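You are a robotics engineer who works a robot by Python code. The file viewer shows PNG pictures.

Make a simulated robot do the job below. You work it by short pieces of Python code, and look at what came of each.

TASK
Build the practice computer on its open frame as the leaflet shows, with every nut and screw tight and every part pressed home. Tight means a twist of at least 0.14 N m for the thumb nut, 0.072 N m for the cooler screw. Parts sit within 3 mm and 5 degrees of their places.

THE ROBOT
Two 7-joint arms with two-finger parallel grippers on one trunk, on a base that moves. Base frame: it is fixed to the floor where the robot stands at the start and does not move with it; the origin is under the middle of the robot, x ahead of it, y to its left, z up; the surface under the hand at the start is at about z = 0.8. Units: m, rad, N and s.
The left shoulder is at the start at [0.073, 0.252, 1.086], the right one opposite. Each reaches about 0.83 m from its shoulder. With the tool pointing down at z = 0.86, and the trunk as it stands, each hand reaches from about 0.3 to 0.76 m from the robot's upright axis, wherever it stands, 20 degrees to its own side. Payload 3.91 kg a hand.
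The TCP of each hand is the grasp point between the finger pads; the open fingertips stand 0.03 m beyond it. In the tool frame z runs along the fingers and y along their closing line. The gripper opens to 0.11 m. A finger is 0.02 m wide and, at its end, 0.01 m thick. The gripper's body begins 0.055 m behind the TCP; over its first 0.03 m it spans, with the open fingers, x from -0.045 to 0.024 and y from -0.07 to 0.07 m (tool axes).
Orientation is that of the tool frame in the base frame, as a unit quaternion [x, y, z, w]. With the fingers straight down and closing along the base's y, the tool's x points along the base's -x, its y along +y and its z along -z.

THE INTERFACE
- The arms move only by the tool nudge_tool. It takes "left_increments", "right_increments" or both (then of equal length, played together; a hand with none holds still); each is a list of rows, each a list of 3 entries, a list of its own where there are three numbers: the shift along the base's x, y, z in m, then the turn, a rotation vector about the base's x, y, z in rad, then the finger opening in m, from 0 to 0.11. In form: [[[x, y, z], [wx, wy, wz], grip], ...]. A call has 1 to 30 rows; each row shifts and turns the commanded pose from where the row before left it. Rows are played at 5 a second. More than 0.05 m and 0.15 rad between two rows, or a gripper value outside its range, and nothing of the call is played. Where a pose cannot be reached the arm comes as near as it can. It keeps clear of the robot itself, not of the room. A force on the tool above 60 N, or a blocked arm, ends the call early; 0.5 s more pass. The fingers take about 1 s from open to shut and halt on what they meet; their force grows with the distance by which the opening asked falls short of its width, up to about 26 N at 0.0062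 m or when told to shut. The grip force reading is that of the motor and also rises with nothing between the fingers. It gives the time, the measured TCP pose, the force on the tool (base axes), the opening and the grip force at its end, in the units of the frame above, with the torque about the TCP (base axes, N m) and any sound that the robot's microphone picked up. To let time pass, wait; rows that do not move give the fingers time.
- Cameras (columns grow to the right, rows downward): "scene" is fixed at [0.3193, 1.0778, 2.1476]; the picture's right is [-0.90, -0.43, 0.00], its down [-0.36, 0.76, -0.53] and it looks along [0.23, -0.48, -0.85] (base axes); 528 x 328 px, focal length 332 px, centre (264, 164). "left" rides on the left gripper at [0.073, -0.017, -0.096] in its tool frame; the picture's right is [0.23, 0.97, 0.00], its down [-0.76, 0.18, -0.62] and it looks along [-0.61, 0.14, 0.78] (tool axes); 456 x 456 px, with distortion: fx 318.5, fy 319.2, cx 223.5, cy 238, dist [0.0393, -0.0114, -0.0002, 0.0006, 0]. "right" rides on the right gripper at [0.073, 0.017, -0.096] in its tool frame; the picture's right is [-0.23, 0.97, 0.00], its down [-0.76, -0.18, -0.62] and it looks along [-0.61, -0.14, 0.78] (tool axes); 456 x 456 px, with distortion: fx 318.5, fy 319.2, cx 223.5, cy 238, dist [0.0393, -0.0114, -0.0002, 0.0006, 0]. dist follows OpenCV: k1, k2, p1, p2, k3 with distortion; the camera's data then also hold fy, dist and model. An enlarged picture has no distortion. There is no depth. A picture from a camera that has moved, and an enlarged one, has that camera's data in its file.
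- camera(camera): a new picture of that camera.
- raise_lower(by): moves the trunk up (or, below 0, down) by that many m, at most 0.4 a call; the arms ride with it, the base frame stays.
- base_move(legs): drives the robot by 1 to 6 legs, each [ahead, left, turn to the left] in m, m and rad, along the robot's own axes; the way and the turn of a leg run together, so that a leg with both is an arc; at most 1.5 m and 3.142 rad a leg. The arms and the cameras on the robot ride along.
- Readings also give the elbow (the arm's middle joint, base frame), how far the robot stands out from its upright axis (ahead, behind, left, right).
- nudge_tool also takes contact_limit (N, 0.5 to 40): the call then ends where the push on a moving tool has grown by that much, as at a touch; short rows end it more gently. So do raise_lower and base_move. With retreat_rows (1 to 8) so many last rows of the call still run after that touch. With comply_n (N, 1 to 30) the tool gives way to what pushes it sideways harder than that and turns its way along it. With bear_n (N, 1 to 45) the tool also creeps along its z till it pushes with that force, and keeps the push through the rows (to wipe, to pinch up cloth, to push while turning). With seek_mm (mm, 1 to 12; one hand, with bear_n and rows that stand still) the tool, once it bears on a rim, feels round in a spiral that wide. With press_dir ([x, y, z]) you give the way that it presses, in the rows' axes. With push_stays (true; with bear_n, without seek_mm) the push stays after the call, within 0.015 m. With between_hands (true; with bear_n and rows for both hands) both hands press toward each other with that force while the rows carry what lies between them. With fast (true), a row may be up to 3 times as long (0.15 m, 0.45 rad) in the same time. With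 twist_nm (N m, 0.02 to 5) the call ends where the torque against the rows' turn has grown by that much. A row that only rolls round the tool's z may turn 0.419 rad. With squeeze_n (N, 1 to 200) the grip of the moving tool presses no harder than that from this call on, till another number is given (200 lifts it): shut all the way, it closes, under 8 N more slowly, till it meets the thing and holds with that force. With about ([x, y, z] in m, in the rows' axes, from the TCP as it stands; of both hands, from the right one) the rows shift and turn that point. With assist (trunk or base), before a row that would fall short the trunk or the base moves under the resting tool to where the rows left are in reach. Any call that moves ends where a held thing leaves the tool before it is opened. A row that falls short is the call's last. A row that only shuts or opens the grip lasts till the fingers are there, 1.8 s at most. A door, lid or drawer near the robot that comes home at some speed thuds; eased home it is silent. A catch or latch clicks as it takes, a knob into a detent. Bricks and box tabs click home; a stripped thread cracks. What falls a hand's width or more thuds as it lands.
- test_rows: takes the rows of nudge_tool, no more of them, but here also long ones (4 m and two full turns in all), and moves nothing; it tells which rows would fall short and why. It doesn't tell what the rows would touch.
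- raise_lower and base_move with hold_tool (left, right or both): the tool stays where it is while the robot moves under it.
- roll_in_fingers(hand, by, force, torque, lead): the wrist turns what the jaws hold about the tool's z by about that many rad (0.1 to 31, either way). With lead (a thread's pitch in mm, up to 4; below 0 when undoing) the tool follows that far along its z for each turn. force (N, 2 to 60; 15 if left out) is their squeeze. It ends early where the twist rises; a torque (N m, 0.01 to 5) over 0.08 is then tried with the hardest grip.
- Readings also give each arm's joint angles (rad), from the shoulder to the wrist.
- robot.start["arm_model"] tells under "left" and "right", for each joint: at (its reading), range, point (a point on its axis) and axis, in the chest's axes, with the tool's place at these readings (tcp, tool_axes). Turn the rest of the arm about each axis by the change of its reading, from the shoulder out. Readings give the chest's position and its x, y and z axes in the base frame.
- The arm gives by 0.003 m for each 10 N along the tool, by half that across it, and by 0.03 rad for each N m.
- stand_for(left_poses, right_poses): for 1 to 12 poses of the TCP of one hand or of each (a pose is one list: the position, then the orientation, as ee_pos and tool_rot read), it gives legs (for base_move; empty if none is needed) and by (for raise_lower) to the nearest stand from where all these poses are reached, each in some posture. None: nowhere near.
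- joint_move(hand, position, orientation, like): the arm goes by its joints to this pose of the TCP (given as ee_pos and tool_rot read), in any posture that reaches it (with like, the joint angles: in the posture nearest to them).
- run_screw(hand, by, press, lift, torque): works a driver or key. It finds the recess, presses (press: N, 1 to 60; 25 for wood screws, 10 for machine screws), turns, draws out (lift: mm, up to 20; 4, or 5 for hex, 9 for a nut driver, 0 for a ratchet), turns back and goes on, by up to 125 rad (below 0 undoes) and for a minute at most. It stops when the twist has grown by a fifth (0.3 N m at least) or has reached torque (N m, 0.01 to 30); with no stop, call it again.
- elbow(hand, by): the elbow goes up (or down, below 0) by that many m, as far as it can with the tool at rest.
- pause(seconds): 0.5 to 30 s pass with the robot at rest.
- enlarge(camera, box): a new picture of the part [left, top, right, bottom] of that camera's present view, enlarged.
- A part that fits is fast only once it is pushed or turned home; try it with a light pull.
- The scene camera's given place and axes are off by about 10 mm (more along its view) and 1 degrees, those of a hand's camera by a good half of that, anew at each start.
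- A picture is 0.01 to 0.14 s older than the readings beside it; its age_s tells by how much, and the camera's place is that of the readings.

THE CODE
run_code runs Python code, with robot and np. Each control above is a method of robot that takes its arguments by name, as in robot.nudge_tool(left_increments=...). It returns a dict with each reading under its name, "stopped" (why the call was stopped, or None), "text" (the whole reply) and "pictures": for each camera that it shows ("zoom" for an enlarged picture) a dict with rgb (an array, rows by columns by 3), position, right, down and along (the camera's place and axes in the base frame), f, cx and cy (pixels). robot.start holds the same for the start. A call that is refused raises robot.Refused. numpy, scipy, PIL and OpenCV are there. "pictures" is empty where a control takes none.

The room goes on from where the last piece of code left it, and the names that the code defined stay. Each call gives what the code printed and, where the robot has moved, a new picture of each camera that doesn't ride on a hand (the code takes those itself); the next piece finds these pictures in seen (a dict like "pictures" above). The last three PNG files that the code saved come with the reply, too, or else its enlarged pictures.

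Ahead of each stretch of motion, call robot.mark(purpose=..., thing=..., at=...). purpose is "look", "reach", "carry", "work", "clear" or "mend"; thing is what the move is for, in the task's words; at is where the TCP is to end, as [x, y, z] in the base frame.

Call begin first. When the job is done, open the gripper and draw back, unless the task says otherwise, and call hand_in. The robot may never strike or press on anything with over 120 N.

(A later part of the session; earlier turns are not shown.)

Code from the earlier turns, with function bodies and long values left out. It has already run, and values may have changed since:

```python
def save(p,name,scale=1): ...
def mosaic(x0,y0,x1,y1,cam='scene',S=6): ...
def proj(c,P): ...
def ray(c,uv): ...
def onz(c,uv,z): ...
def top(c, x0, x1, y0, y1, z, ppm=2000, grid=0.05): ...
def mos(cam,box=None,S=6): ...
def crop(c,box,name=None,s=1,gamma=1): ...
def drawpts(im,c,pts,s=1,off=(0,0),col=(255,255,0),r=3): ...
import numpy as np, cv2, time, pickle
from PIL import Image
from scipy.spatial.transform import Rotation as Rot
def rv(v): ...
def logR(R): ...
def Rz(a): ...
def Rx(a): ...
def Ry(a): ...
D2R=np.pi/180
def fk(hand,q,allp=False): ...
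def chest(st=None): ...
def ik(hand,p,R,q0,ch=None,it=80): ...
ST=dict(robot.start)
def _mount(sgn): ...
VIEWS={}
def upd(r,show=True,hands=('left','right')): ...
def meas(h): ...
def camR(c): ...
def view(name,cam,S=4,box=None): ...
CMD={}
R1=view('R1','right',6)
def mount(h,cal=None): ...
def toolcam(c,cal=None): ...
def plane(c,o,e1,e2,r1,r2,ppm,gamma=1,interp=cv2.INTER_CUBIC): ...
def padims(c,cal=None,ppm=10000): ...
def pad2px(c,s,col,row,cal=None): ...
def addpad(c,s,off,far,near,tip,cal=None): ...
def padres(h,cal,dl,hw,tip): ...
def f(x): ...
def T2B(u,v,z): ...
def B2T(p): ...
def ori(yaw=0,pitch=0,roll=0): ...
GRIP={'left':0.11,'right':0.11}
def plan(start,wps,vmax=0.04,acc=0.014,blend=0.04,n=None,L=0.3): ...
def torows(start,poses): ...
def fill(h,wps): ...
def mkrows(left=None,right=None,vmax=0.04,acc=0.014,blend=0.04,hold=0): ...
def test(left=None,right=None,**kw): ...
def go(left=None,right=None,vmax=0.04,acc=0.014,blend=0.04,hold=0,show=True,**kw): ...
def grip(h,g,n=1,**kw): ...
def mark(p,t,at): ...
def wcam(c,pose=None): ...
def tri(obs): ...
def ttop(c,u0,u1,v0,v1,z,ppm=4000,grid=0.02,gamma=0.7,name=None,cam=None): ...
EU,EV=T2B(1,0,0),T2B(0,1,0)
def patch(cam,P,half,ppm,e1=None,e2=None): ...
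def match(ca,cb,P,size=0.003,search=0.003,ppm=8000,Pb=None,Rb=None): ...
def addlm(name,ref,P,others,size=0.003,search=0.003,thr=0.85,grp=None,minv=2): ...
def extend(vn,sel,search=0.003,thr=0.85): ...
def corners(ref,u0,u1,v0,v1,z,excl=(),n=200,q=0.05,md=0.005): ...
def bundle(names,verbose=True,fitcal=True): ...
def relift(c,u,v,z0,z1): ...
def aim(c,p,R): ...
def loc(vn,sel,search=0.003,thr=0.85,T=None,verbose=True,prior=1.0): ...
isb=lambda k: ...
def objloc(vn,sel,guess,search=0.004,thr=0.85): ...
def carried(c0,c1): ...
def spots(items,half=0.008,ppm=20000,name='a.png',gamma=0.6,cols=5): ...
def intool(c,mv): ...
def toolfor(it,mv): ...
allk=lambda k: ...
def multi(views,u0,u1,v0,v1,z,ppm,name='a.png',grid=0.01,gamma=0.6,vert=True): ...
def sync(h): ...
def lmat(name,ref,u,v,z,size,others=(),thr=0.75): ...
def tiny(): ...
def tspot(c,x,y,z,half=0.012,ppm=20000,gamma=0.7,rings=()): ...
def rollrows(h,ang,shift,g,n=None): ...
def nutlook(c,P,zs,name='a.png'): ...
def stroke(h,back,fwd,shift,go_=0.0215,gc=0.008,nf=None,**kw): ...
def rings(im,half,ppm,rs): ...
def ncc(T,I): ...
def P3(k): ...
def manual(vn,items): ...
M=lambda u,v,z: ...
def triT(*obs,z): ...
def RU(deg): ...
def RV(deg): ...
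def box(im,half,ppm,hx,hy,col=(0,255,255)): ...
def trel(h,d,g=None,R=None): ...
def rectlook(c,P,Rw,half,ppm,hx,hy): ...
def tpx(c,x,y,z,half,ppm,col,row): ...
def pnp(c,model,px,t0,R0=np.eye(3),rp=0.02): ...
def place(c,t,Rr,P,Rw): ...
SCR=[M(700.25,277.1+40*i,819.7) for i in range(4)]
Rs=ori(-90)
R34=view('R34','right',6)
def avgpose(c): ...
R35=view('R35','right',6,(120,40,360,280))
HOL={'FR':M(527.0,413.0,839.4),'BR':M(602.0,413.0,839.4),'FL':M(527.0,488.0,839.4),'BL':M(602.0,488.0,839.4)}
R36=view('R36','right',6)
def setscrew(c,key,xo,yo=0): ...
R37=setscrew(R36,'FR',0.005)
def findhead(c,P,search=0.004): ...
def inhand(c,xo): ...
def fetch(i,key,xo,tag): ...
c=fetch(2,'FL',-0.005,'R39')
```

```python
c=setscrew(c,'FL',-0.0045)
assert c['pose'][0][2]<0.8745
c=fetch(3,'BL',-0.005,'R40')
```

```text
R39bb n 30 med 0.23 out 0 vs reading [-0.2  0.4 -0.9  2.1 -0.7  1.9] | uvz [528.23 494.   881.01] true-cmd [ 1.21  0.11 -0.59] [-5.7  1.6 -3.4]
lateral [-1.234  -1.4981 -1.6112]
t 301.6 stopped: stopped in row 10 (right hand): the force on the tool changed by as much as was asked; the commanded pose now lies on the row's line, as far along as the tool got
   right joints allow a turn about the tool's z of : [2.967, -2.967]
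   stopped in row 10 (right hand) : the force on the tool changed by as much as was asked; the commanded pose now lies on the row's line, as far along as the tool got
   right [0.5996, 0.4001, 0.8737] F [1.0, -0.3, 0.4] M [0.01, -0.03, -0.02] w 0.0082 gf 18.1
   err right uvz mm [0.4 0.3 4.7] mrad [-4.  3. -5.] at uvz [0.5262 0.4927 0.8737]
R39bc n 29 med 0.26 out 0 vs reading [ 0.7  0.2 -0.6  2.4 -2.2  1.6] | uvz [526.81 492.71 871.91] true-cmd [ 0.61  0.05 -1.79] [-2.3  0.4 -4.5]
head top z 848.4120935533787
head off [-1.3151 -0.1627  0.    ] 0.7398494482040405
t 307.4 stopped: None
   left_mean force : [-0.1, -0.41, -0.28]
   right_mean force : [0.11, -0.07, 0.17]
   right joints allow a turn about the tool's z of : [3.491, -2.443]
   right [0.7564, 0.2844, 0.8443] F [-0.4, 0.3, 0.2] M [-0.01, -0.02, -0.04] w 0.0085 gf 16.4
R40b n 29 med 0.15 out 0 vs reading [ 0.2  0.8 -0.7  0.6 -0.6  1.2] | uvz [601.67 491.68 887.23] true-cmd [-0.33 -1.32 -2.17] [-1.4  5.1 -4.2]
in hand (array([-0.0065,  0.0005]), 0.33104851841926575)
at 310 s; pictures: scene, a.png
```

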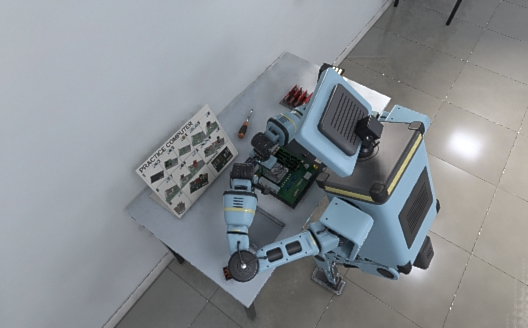

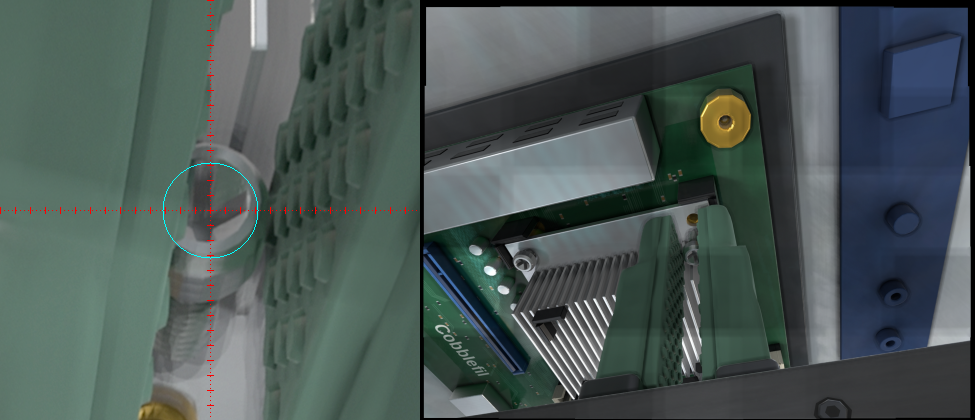

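```python
c=setscrew(c,'BL',-0.0055)
assert c['pose'][0][2]<0.8745
# scene camera pose from known points
S0c=VIEWS['S0']
multi([R1],0.80,0.92,0.15,0.42,0.815,6000,'a.png')
im=crop(S0c,(680,390,820,610),None,4);Image.fromarray(im).save('b.png')
```

```text
R40bb n 21 med 0.19 out 0 vs reading [-1.   0.8  0.1  2.  -0.3  2.2] | uvz [602.97 493.94 881.63] true-cmd [ 0.64 -0.88 -1.94] [2.  2.6 0.8]
lateral [-0.9749 -0.4401 -2.2265]
t 313.5 stopped: stopped in row 11 (right hand): the force on the tool changed by as much as was asked; the commanded pose now lies on the row's line, as far along as the tool got
   right joints allow a turn about the tool's z of : [3.316, -2.793]
   stopped in row 11 (right hand) : the force on the tool changed by as much as was asked; the commanded pose now lies on the row's line, as far along as the tool got
   right [0.6743, 0.3892, 0.8722] F [0.5, -0.1, 1.0] M [-0.02, -0.01, -0.02] w 0.0083 gf 16.3
   err right uvz mm [ 0.3 -0.3  1.9] mrad [-5.  1. -2.] at uvz [0.6017 0.4941 0.8722]
R40bc n 16 med 0.13 out 0 vs reading [ 0.2  0.6  0.2  1.1 -0.3  2. ] | uvz [601.58 494.14 871.26] true-cmd [-0.1   0.04 -0.94] [-3.1  0.9 -1.2]
head top z 847.7612544943154
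at 314 s; pictures: scene, a.png, b.png
```

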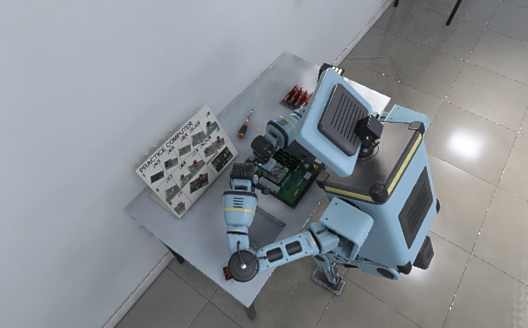

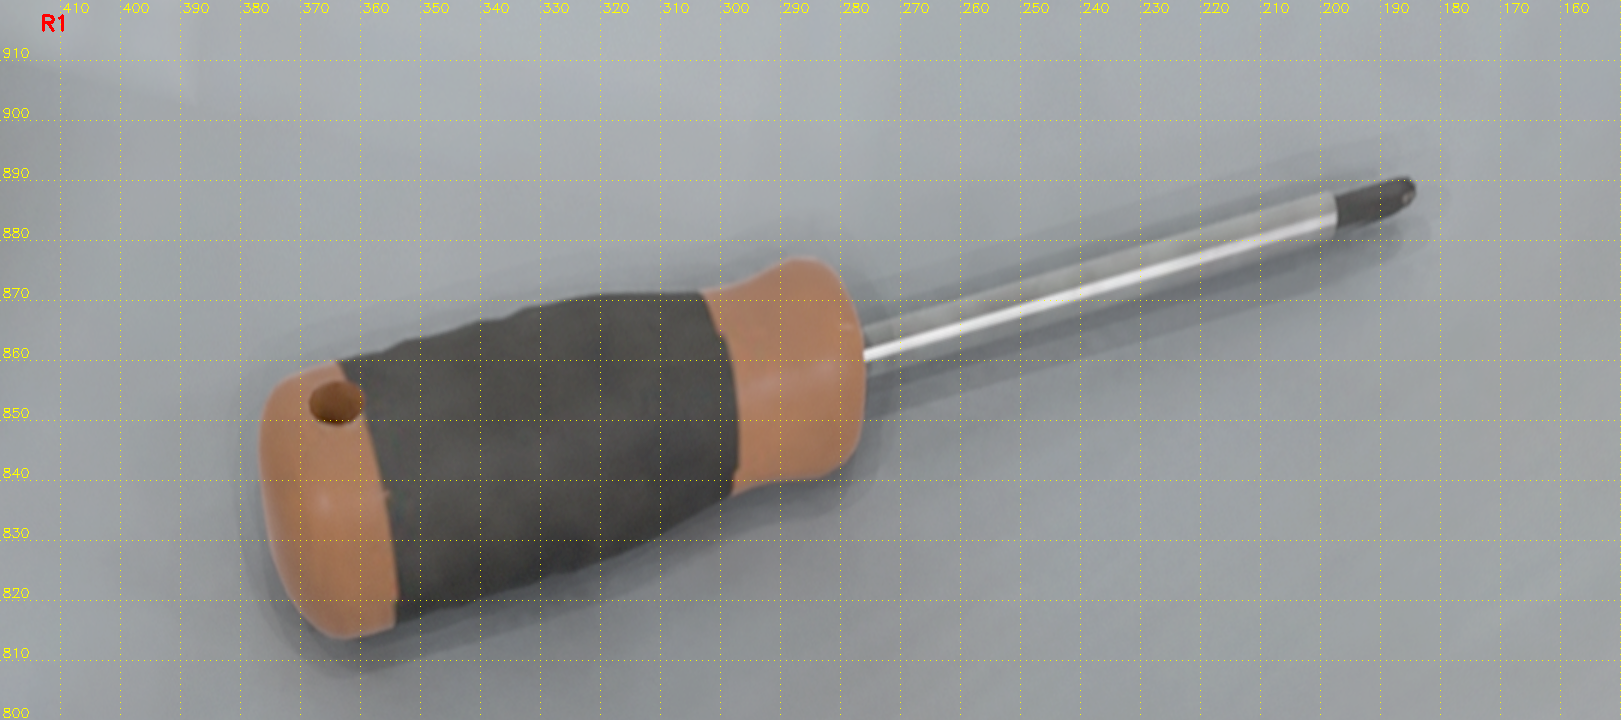

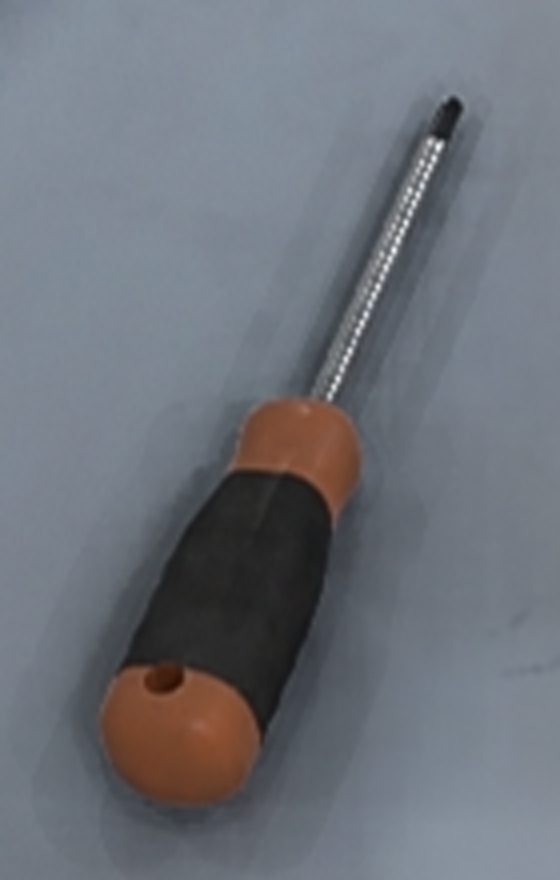

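```python
mark('clear','cooler screw',CMD['right'][0]+[0,0,0.06])
go(right=[(None,None,0.0145)],hold=1,show=False)
p0=CMD['right'][0]
SDb=M(835,376,816.5);SDt=M(888,184.5,813);SDa=(SDt-SDb)/np.linalg.norm(SDt-SDb)
gp=SDb+SDa*0.072
go(right=[(p0+[0,0,0.055],None,None),(T2B(0.76,0.33,0.945),ori(-74.5),0.05)],blend=0.025,acc=0.01,vmax=0.035)
q=Rot.from_matrix(ori(-74.5)).as_quat()
r=robot.stand_for(right_poses=[[float(x) for x in np.r_[gp+[0,0,0.02],q]],[float(x) for x in np.r_[gp+[0,0,0.08],q]]]);print(r['text'])
test(right=[(gp+[0,0,0.02],ori(-74.5),0.05)])
R41=view('R41','right',6);save(R41,'a.png',0.35)
```

```text
t 316.9 stopped: None
   right joints allow a turn about the tool's z of : [4.014, -1.92]
   right [0.8035, 0.2004, 0.9456] F [-0.4, 0.2, -1.3] M [0.03, -0.01, 0.0] w 0.0503 gf 0.0
   err right uvz mm [-0.  -1.1  0.6] mrad [-1.  6. -2.] at uvz [0.76   0.3289 0.9456]
legs: [[0.15, 0.15, 0.0]]
by: 0.0
7 rows: right hand would fall short: row 4, 5, 6, 7 (row 4: the arm is stretched; short by 0.018 m and 0.0 rad; no clear posture reaches the last pose from here; it does with the base 0.1 m ahead and 0.0 to the left; with assist the robot looks for a place from which the rows are in reach)
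at 317 s; pictures: scene, a.png
```

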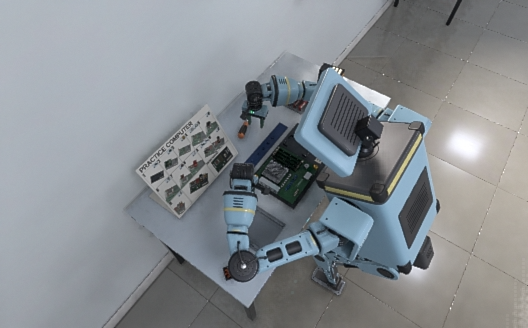

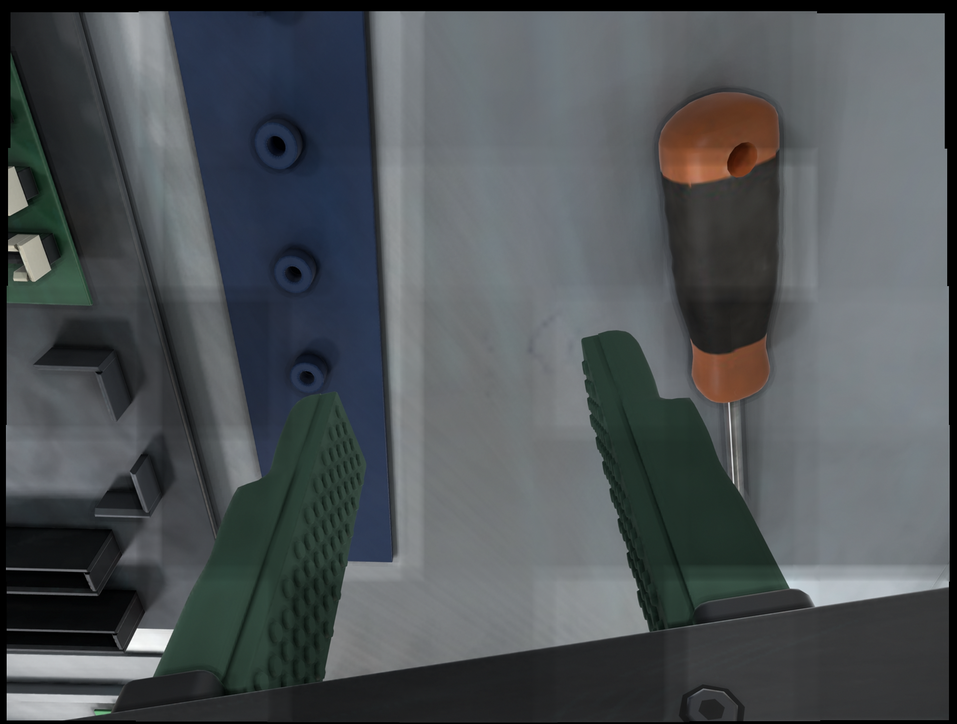

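```python
print('leaflet corner',B2T(onz(wcam(R1),(2098,1232),0.80)),B2T(onz(wcam(R1),(2094,1710),0.80)))
def basemove(legs,**kw):
    b0=np.array(ST['robot x, y, heading'])
    r=upd(robot.base_move(legs=legs,**kw));b1=np.array(ST['robot x, y, heading'])
    dR=Rz(b1[2]-b0[2])
    for h in CMD:
        if kw.get('hold_tool') in(h,'both'): continue
        CMD[h]=(dR@(CMD[h][0]-[b0[0],b0[1],0])+[b1[0],b1[1],0],dR@CMD[h][1])
        print(h,'meas-cmd',B2T(meas(h)[0]-CMD[h][0])*1e3)
    print('base uv',B2T([b1[0],b1[1],0]),b1[2]/D2R);return r
mark('reach','screwdriver',gp+[0,0,0.018])
basemove([[0.08,0,0]])
R42=view('R42','right',6)
multi([R42,R41],0.80,0.92,0.15,0.42,0.8165,5000,'a.png')
```

```text
leaflet corner [0.7868 0.4505 0.8   ] [0.9781 0.4505 0.8   ]
t 318.3 stopped: None
   left [0.7307, 0.5676, 0.9711] F [-0.1, 0.8, 0.2] M [-0.02, 0.0, 0.01] w 0.0667 gf 0.0
   right [0.8818, 0.1866, 0.9457] F [-0.1, -1.4, 0.0] M [0.01, -0.01, 0.0] w 0.0503 gf 0.0
left meas-cmd [-3.2763 -4.7866  1.1   ]
right meas-cmd [-1.2776 -5.5727  0.7   ]
base uv [0.197  0.3908 0.    ] -9.568395178684748
at 318 s; pictures: scene, a.png
```

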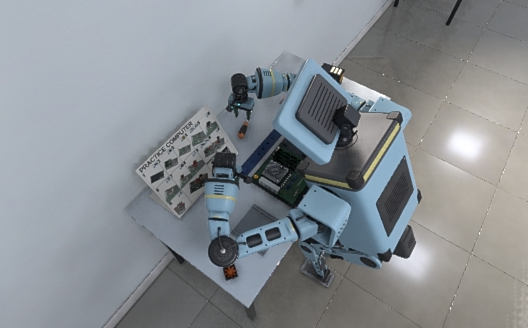

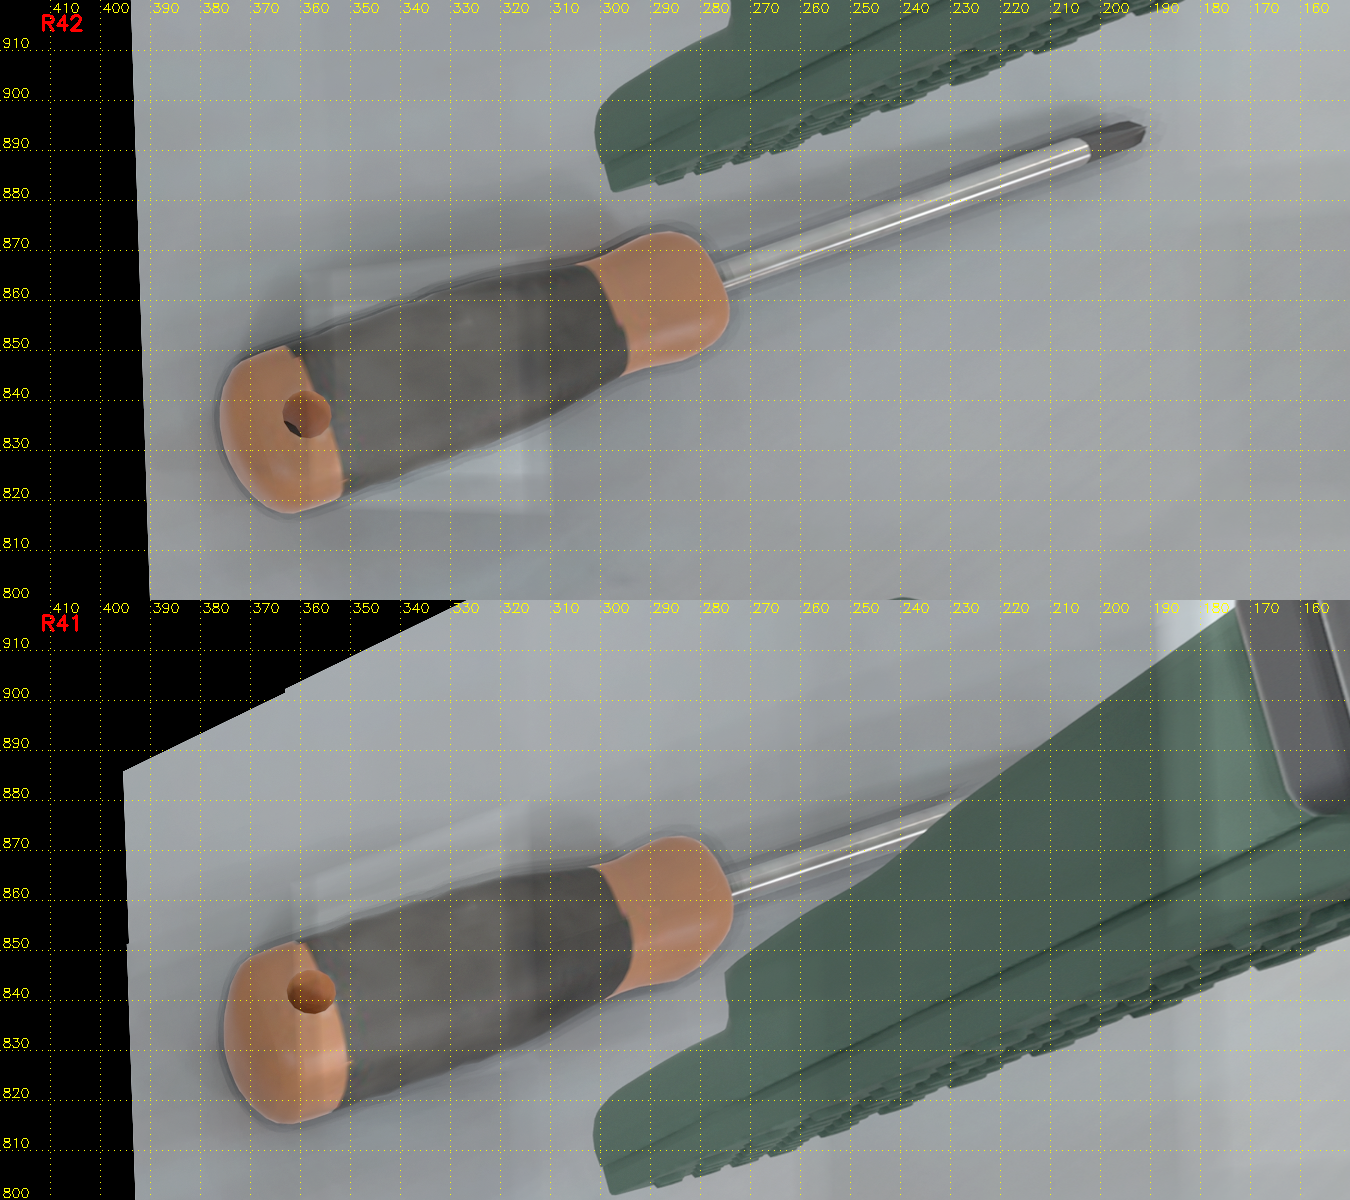

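```python
def resync(c):
    h=c['cam'];p,R=(c['tool'][0]+c['meas'][0])/2,avgpose(c)[1];CMD[h]=(p,CMD[h][1]);c['cmd']=CMD[h]
resync(R42);R42['pose']=avgpose(R42)
CMD['left']=(meas('left')[0],CMD['left'][1])
def tri2(*obs):
    P,e=tri([(c,proj(wcam(c),M(u,v,z))) for c,u,v,z in obs]);print((B2T(P)*1e3).round(2),np.round(e,2));return P
tipP=tri2((R42,893.7,191.2,816.5),(R1,888.7,184.3,815))
j=tri2((R42,890.0,202.4,816.5),(R1,885.3,197.5,815))
sb=tri2((R42,864.3,275.5,816.5),(R1,861.5,276.2,815),(R41,863,274,816.5))
SDt=onz(wcam(R42),proj(wcam(R42),M(893.7,191.2,816.5)),tipP[2]);SDb=M(831.8,374.8,817.0)
SDa=(SDt-SDb)/np.linalg.norm(SDt-SDb);print(B2T(SDa),np.linalg.norm(SDt-SDb))
def frame(z,x):
    z=np.asarray(z,float);z=z/np.linalg.norm(z);x=np.asarray(x,float);x=x-z*(x@z);x/=np.linalg.norm(x);return np.stack([x,np.cross(z,x),z],1)
y_=np.cross([0,0,-1],-SDa);RA=frame(np.cross(-SDa,y_),-SDa);print(B2T(RA[:,0]),B2T(RA[:,2]))
gp=SDb+SDa*0.074-RA[:,2]*0.019
test(right=[(gp+[0,0,0.04],RA,0.05),(gp,RA,0.045)])
# hand-over candidates
for H,tilt in((M(650,420,1010),50),(M(620,440,1020),55),(M(650,400,1000),45)):
    a=RU(tilt)@T2B(0,-1,0);RAh=frame(RU(tilt)@np.array([0,0,-1.]),-a);pA=H+a*0.074-RAh[:,2]*0.019
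    for nm,xb in(('cam front',-EU),('cam up',-RAh[:,2]),('cam down',RAh[:,2])):
        RB=frame(a,xb);pB=H+a*0.022
        qa,ea=ik('right',pA,RAh,ST['right_joint angles']);qb,eb=ik('left',pB,RB,ST['left_joint angles'])
        print(B2T(H),tilt,nm,qa.round(2),round(ea,4),qb.round(2),round(eb,4))
```

```text
[896.22 182.04 807.22] [0.31 0.31]
[891.73 195.59 808.73] [0.13 0.13]
[863.65 274.6  814.5 ] [0.89 1.9  1.52]
[ 0.3163 -0.9474 -0.0482] 0.2030555564225529
[-0.3163  0.9474  0.0482] [-0.0152  0.0457 -0.9988]
6 rows: every row is in reach
[0.65 0.42 1.01] 50 cam front [ 1.69  0.68 -1.07  2.03 -1.48  1.09 -0.36] 0.0 [ 1.9   0.6  -1.16  1.99  1.68 -1.22  1.35] 0.0
[0.65 0.42 1.01] 50 cam up [ 1.69  0.68 -1.07  2.03 -1.48  1.09 -0.36] 0.0 [ 2.    0.63 -1.28  1.99  1.74 -1.13  2.9 ] 0.0
[0.65 0.42 1.01] 50 cam down [ 1.69  0.68 -1.07  2.03 -1.48  1.09 -0.36] 0.0 [ 1.87  0.59 -1.13  1.99  1.66 -1.25 -0.22] 0.0
[0.62 0.44 1.02] 55 cam front [ 1.65  0.66 -1.07  2.13 -1.55  1.   -0.26] 0.0 [ 1.95  0.65 -1.16  2.1   1.7  -1.3   1.43] 0.0
[0.62 0.44 1.02] 55 cam up [ 1.65  0.66 -1.07  2.13 -1.55  1.   -0.26] 0.0 [ 2.09  0.69 -1.32  2.1   1.77 -1.18  2.98] 0.0001
[0.62 0.44 1.02] 55 cam down [ 1.65  0.66 -1.07  2.13 -1.55  1.   -0.26] 0.0 [ 1.91  0.64 -1.12  2.1   1.68 -1.33 -0.13] 0.0001
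[0.65 0.4  1.  ] 45 cam front [ 1.72  0.72 -1.08  2.04 -1.46  1.16 -0.36] 0.0 [ 1.85  0.58 -1.17  1.99  1.64 -1.12  1.34] 0.0
[0.65 0.4  1.  ] 45 cam up [ 1.72  0.72 -1.08  2.04 -1.46  1.16 -0.36] 0.0 [ 1.95  0.61 -1.29  1.99  1.71 -1.03  2.9 ] 0.0
[0.65 0.4  1.  ] 45 cam down [ 1.72  0.72 -1.08  2.04 -1.46  1.16 -0.36] 0.0 [ 1.83  0.57 -1.14  1.99  1.63 -1.15 -0.23] 0.0
at 318 s; pictures: scene
```

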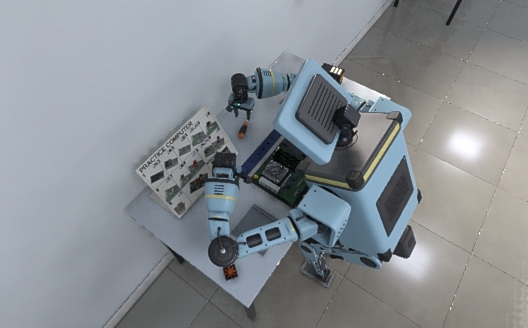

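```python
gp=SDb+SDa*0.074-RA[:,2]*0.0205
p,R=aim(R42,gp,RA)
go(right=[(p-RA[:,2]*0.04,R,0.048),(p,R,0.044)],vmax=0.025,acc=0.008,blend=0.02)
R43=view('R43','right',4)
grip('right',0.0,squeeze_n=200)
SDPICK=(CMD['right'][0].copy(),CMD['right'][1].copy());SDPICKm=meas('right')
H=M(640,420,1010);tilt=50
a=RU(tilt)@T2B(0,-1,0);RAh=frame(RU(tilt)@np.array([0,0,-1.]),-a);pA=H+a*0.074-RAh[:,2]*0.0205
RB=frame(a,-EU);pB=H+a*0.022
rw=[(p+[0,0,0.08],None,None),(pA,RAh,None)];lw=[(pB-a*0.075,RB,0.055)]
mark('carry','screwdriver',pA)
r=test(left=lw,right=rw)
if 'every row' in r['text']:
    go(left=lw,right=rw,acc=0.01,vmax=0.035)
R44=view('R44','right',4);L11=view('L11','left',6)
Image.fromarray(np.hstack([cv2.resize(c['rgb'],(684,517),interpolation=cv2.INTER_AREA) for c in(R43,R44,L11)])).save('a.png')
```

```text
t 320.3 stopped: None
   right joints allow a turn about the tool's z of : [4.189, -1.745]
   right [0.8933, 0.1606, 0.8339] F [0.3, 0.2, -0.2] M [-0.05, 0.03, 0.01] w 0.0441 gf 0.1
   err right uvz mm [-0.4  0.6 -1.2] mrad [-4.  0. -5.] at uvz [0.8551 0.3043 0.8339]
t 320.8 stopped: None
   left_mean force : [0.25, 0.08, 0.04]
   right_mean force : [-0.47, 0.06, -0.04]
   right joints allow a turn about the tool's z of : [4.189, -1.745]
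   right [0.8931, 0.1609, 0.8338] F [0.0, -0.1, -0.3] M [0.02, 0.04, 0.01] w 0.0298 gf 25.9
12 rows: every row is in reach
t 323.0 stopped: stopped in row 9 (right hand): the held thing left the tool; the commanded pose is now the measured one
   left joints allow a turn about the tool's z of : [4.189, -1.745]
   right joints allow a turn about the tool's z of : [3.665, -2.269]
   stopped in row 9 (right hand) : the held thing left the tool; the commanded pose is now the measured one
   left [0.7177, 0.4394, 1.016] F [-1.4, -0.3, 0.6] M [-0.02, -0.05, -0.02] w 0.0585 gf 0.1
   right [0.7997, 0.2005, 0.9396] F [-0.4, 0.8, -0.2] M [-0.01, 0.02, 0.01] w 0.0 gf 18.2
   err left uvz mm [ -3.7  96.7 -34.6] mrad [290.  -4.   4.] at uvz [0.6363 0.5507 1.016 ]
   err right uvz mm [116.2 -28.3 -26.9] mrad [-456.  -79.  158.] at uvz [0.7562 0.3284 0.9396]
at 323 s; pictures: scene
```

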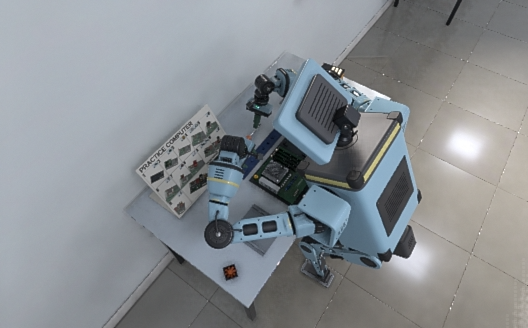

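```python
S2=view('S2','scene',6,(210,80,320,190))
Image.fromarray(np.hstack([cv2.resize(c['rgb'],(684,517),interpolation=cv2.INTER_AREA) for c in(R43,R44,L11)])).save('m1.png')
save(S2,'m2.png',1.5)
print(LAST['text'][-400:])
```

```text
ool's z of: [3.665, -2.269]
trunk travel left (down, up): [-0.351, 0.163]
robot x, y, heading: [0.2586, 0.3536, -0.166]
stands out: [0.625, 0.306, 0.567, 0.447]
chest position: [0.3112, 0.3423, 1.0973]
chest axes: [[0.8481, -0.1429, -0.5101], [0.1658, 0.9862, -0.0005], [0.5032, -0.0841, 0.8601]]
stopped in row 9 (right hand): the held thing left the tool; the commanded pose is now the measured one
at 323 s; pictures: m2.png
```

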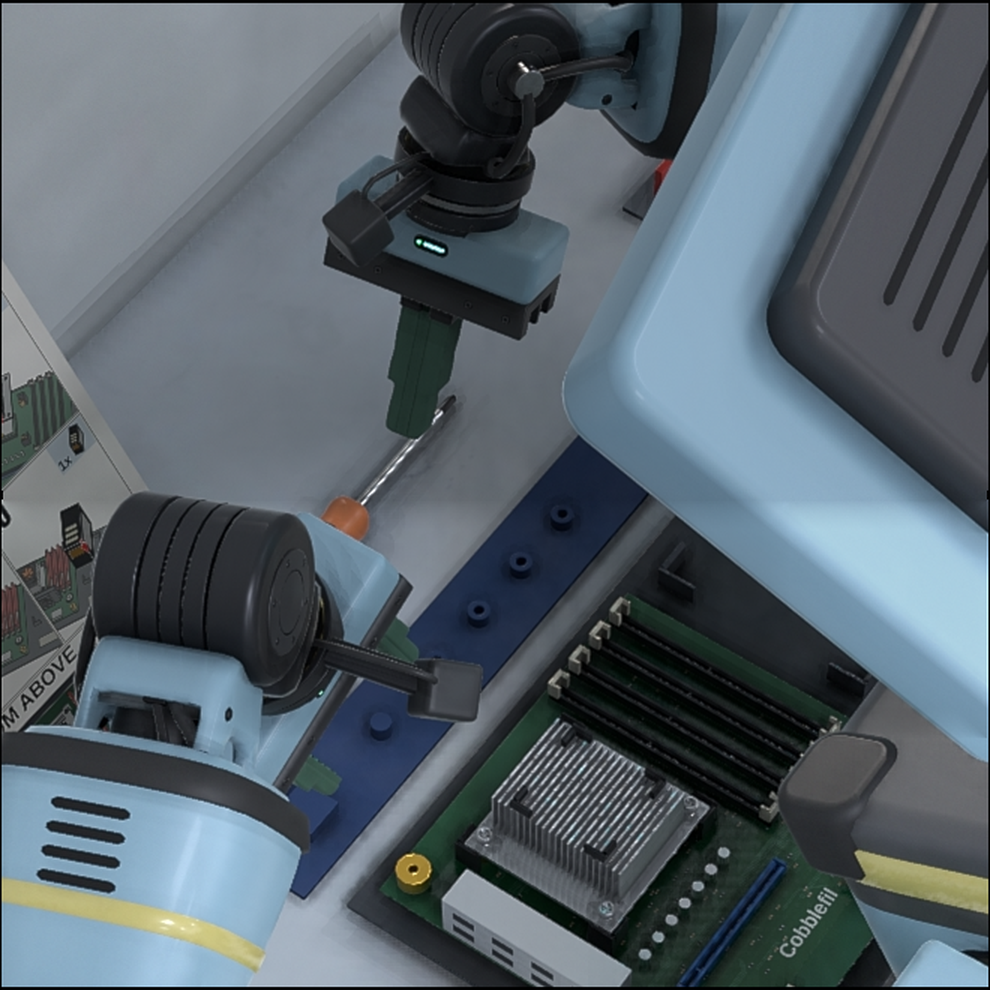

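View /workdir/runs/start0/m1.png

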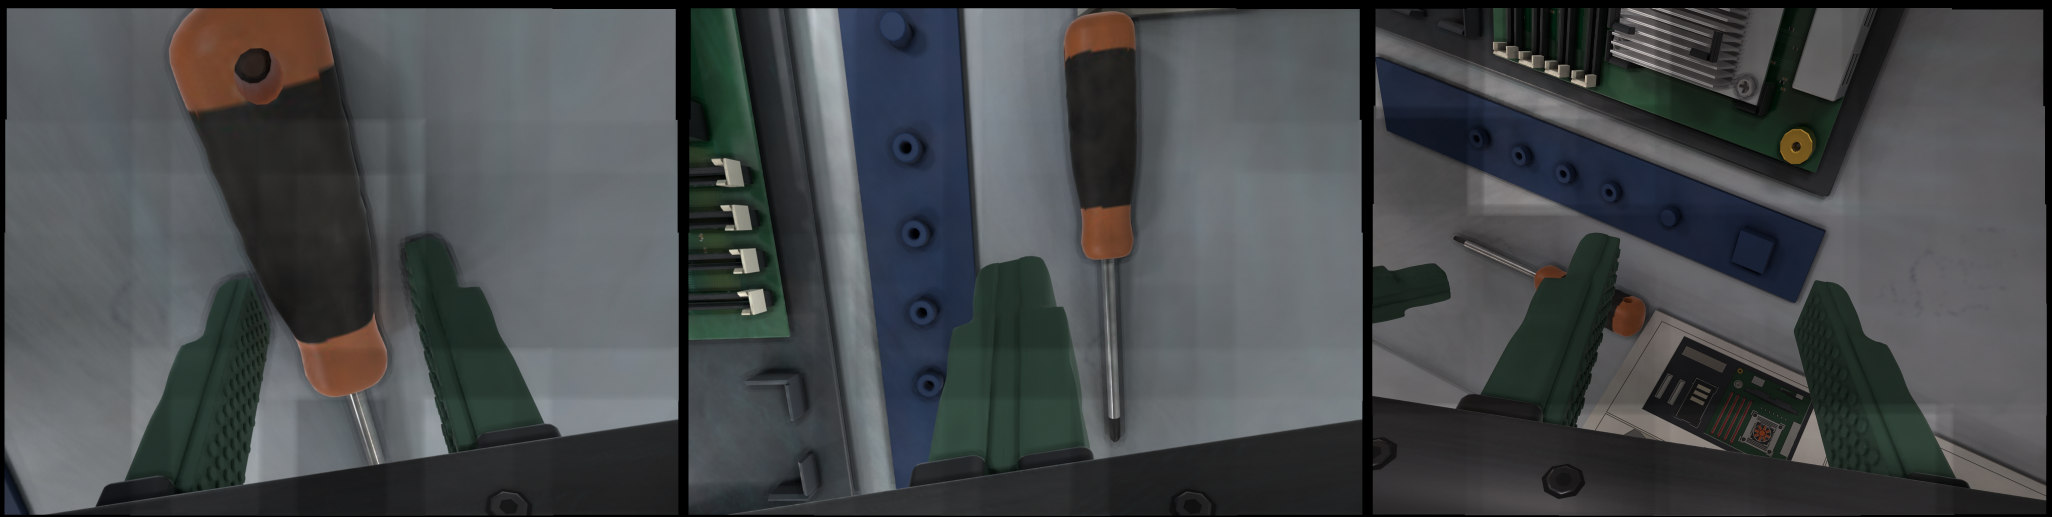

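```python
CMD['right']=meas('right');CMD['left']=meas('left');GRIP['left']=0.0585
R44=view('R44','right',6);resync(R44);R44['pose']=avgpose(R44);loc('L11',isb)
im1=ttop(R44,0.76,0.84,0.21,0.46,0.8165,6000,0.01);im2=ttop(L11,0.76,0.84,0.21,0.46,0.8165,6000,0.01)
im3=plane(toolcam(R43),[0.09,-0.04,0.0205],[-1,0,0],[0,1,0],(0,0.25),(0,0.08),6000,0.7)
for x in range(0,1500,60): im3[::6,x]=(255,255,0)
for y in range(0,480,60): im3[y,::6]=(255,255,0)
w=min(im1.shape[1],im3.shape[1])
Image.fromarray(np.vstack([im1[:,:w],im2[:,:w],im3[:,:w]])).save('a.png')
print(B2T(wcam(R44)['position']),B2T(wcam(L11)['position']))
```

```text
L11 n 2 med 0.1 out 0 vs reading [ 0.1 -0.6  0.2 -0.3 -0.   0.1] | uvz [ 635.92  549.81 1015.59] true-cmd [-0.38 -0.91 -0.41] [290.6  -3.3   6.2]
[0.7648 0.3577 1.0547] [0.5639 0.5707 1.1146]
at 323 s; pictures: a.png
```

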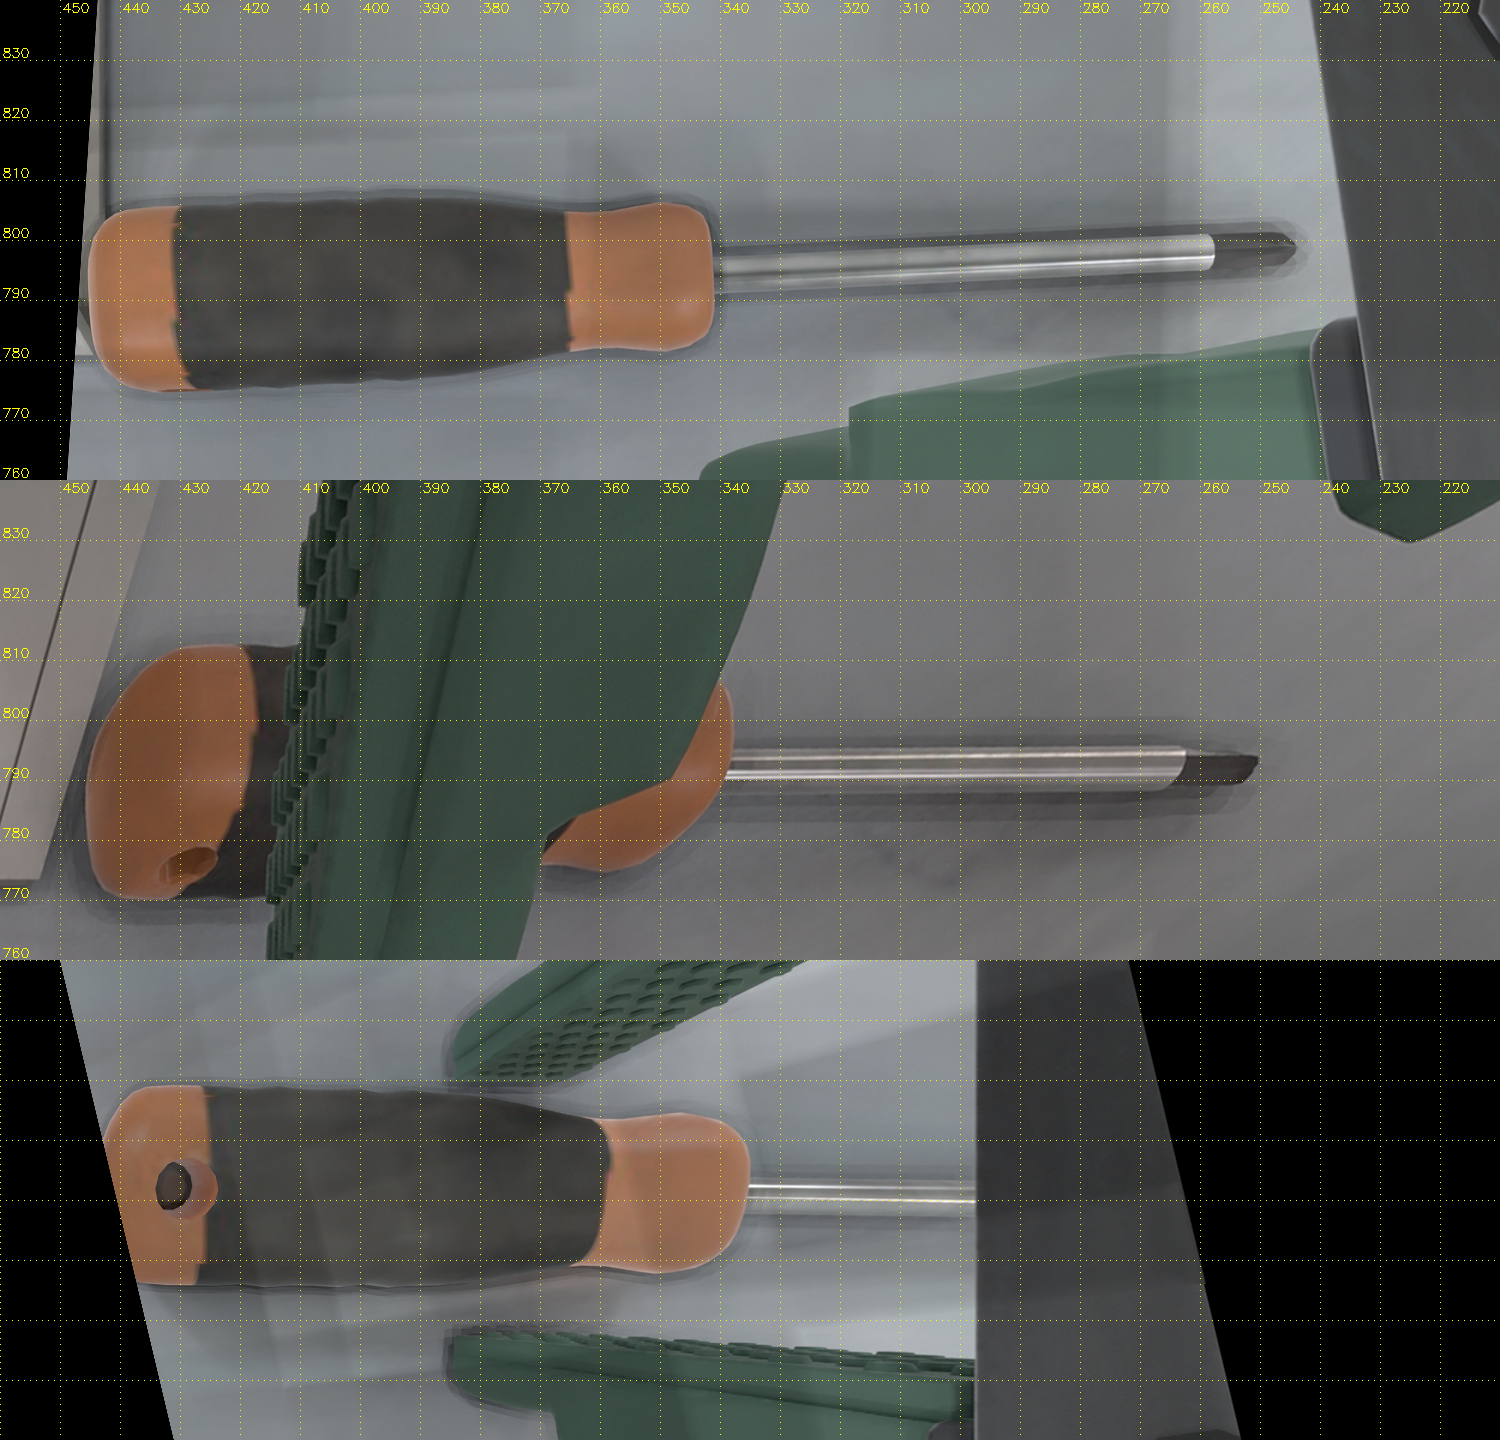

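```python
SD0=(SDb.copy(),SDt.copy())
tipP=tri2((R44,799.2,244.2,816.5),(L11,792.6,250.3,816.5))
SDt=onz(wcam(R44),proj(wcam(R44),M(799.2,244.2,816.5)),tipP[2]);SDb=M(790.3,445.5,817.3)
SDa=(SDt-SDb)/np.linalg.norm(SDt-SDb);print(B2T(SDa),np.linalg.norm(SDt-SDb))
y_=np.cross([0,0,-1],-SDa);RA0=frame(np.cross(-SDa,y_),-SDa)
RA=RA0@Ry(25*D2R);print(B2T(RA[:,0]),B2T(RA[:,2]))
gp=SDb+SDa*0.050-RA[:,2]*0.0195
print(B2T(gp),'lowest corner',(gp+RA@np.array([-0.01,0,0.03]))[2],'cam',B2T(gp+RA@np.array([0.073,0.017,-0.096])))
mark('mend','screwdriver',gp)
CMD['right']=(R44['pose'][0],R44['pose'][1])
go(right=[(gp-RA[:,2]*0.06,RA,0.05),(gp,RA,0.046)],vmax=0.025,acc=0.008,blend=0.03)
R45=view('R45','right',4)
Image.fromarray(cv2.resize(R45['rgb'],(912,690),interpolation=cv2.INTER_AREA)).save('a.png')
```

```text
[800.65 239.16 806.06] [0.08 0.08]
[ 0.0503 -0.9973 -0.0544] 0.20684435096659703
[-0.0444  0.8809  0.4713] [-0.0237  0.4707 -0.882 ]
[0.7933 0.3865 0.8318] lowest corner 0.8006088785924546 cam [0.8093 0.4064 0.9509]
t 325.5 stopped: None
   right joints allow a turn about the tool's z of : [3.665, -2.094]
   right [0.8482, 0.2502, 0.8315] F [0.4, 0.1, 0.0] M [-0.01, -0.01, 0.0] w 0.0456 gf 0.0
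   err right uvz mm [ 2.7 -1.1 -0.3] mrad [ 2.  4. 10.] at uvz [0.7959 0.3854 0.8315]
at 325 s; pictures: scene, a.png
```

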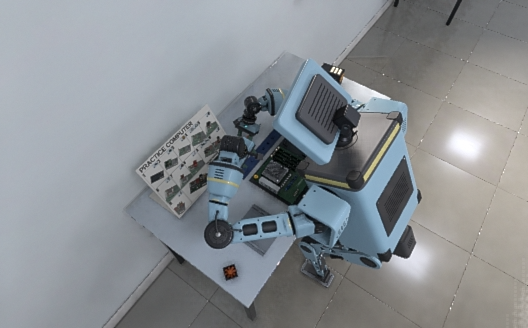

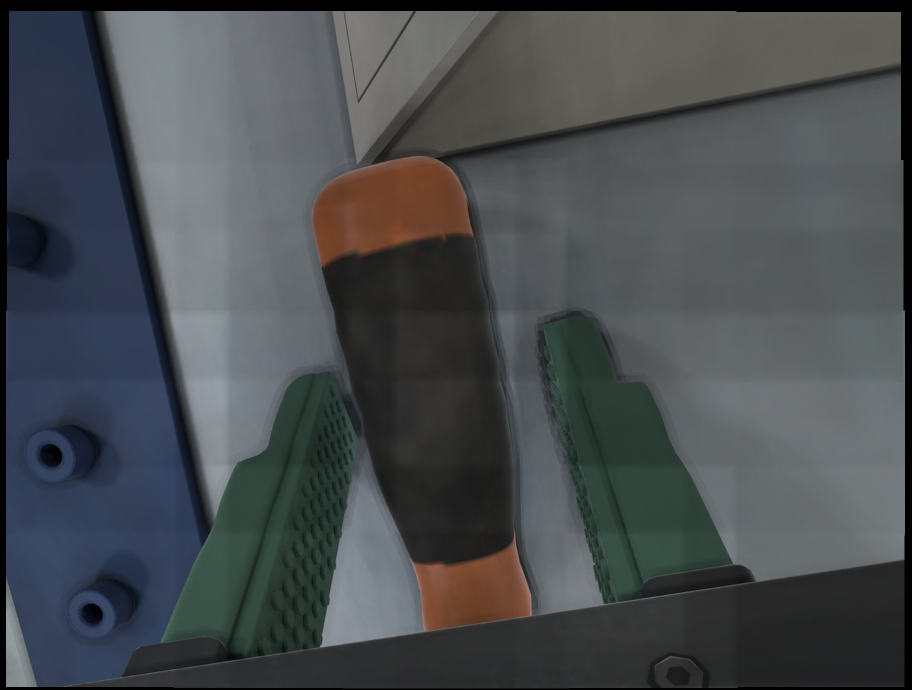

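```python
go(right=[(CMD['right'][0]+T2B(-0.0025,0.0005,0.0008),None,0.046)],show=False)
grip('right',0.0,n=2)
SDPICK2=meas('right')
R46=view('R46','right',4)
go(right=[(CMD['right'][0]+T2B(0,-0.008,0.03),None,None)],vmax=0.012,acc=0.004,hold=4)
R47=view('R47','right',4)
Image.fromarray(np.hstack([cv2.resize(c['rgb'],(684,517),interpolation=cv2.INTER_AREA) for c in(R46,R47)])).save('a.png')
```

```text
t 326.9 stopped: None
   left_mean force : [-0.01, -0.15, 0.13]
   right_mean force : [0.35, 0.06, 0.2]
   right joints allow a turn about the tool's z of : [3.665, -2.094]
   right [0.8451, 0.252, 0.8323] F [-0.9, 0.5, -0.1] M [0.0, 0.02, -0.02] w 0.0289 gf 25.7
t 329.0 stopped: None
   left_mean force : [-0.17, -0.08, -0.42]
   right_mean force : [-0.22, -0.48, -0.81]
   right joints allow a turn about the tool's z of : [3.665, -2.094]
   right [0.8433, 0.2461, 0.8613] F [-1.0, 0.0, 0.1] M [0.01, 0.0, -0.01] w 0.0289 gf 26.1
   err right uvz mm [ 1.   1.6 -1.3] mrad [3. 1. 1.] at uvz [0.7918 0.3805 0.8613]
at 329 s; pictures: scene, a.png
```

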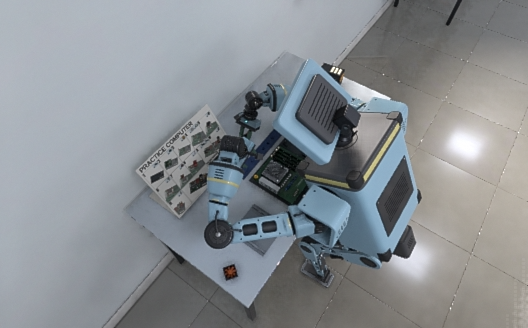

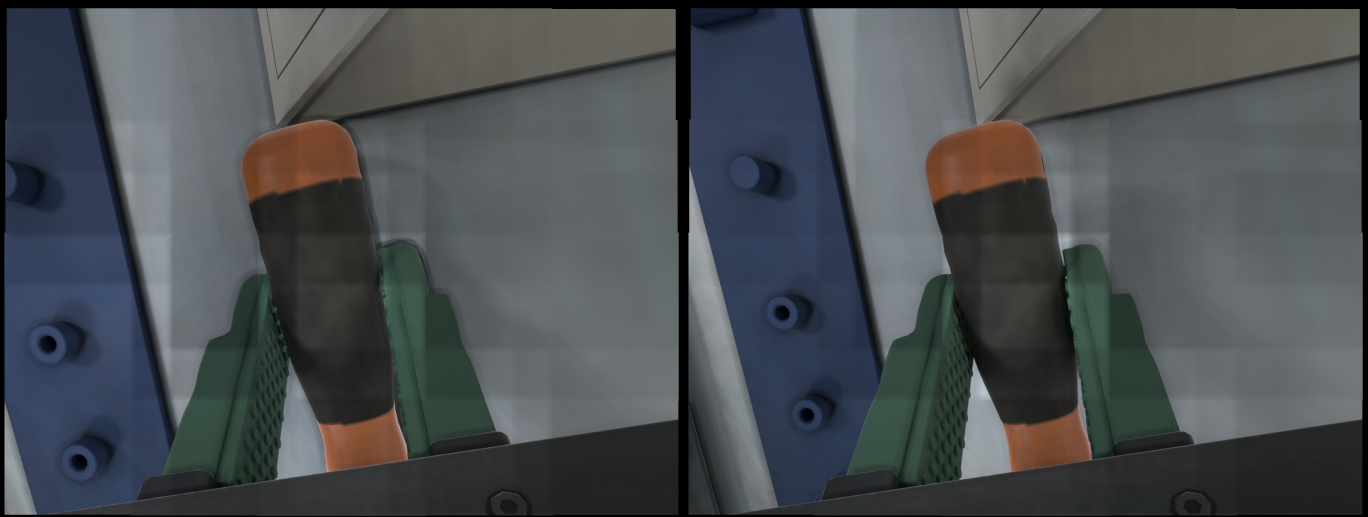

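```python
aT=RA.T@SDa;bT=RA.T@(SDb-gp-[0,0,0.0005])
H=M(640,440,1000);tilt=40
a=RU(tilt)@T2B(0,-1,0)
RAh=frame(RU(tilt)@np.array([0,0,-1.]),-a)@Ry(25*D2R);print(B2T(RAh@aT),B2T(a))
pA=H-RAh@bT
RB=frame(a,-EU);pB=H+a*0.022
rw=[(CMD['right'][0]+T2B(-0.03,-0.01,0.07),None,None),(pA,RAh,None)];lw=[(pB-a*0.075,RB,0.055)]
mark('carry','screwdriver',pA)
r=test(left=lw,right=rw,acc=0.005,vmax=0.022)
assert 'every row' in r['text']
go(left=lw,right=rw,acc=0.005,vmax=0.022)
R48=view('R48','right',4);L12=view('L12','left',6)
Image.fromarray(np.hstack([cv2.resize(c['rgb'],(912,690),interpolation=cv2.INTER_AREA) for c in(R48,L12)])).save('a.png')
test(left=[(pB,RB,0.048)])
```

```text
[ 0.     -0.766  -0.6428] [ 0.     -0.766  -0.6428]
17 rows: every row is in reach
t 332.7 stopped: None
   left joints allow a turn about the tool's z of : [4.189, -1.92]
   right joints allow a turn about the tool's z of : [5.411, -2.443]
   left [0.708, 0.3685, 1.0359] F [-0.8, -0.3, -0.4] M [0.0, 0.01, 0.02] w 0.0557 gf 0.1
   right [0.6959, 0.2733, 0.9761] F [0.7, 0.6, -0.5] M [-0.03, 0.0, -0.01] w 0.0289 gf 26.3
   err left uvz mm [-1.7 -1.4  1.8] mrad [ 7. -0.  1.] at uvz [0.6383 0.4792 1.0359]
   err right uvz mm [ 1.9 -0.4 -0.4] mrad [ 5. -3.  6.] at uvz [0.6419 0.3833 0.9761]
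5 rows: every row is in reach
at 333 s; pictures: scene, a.png
```

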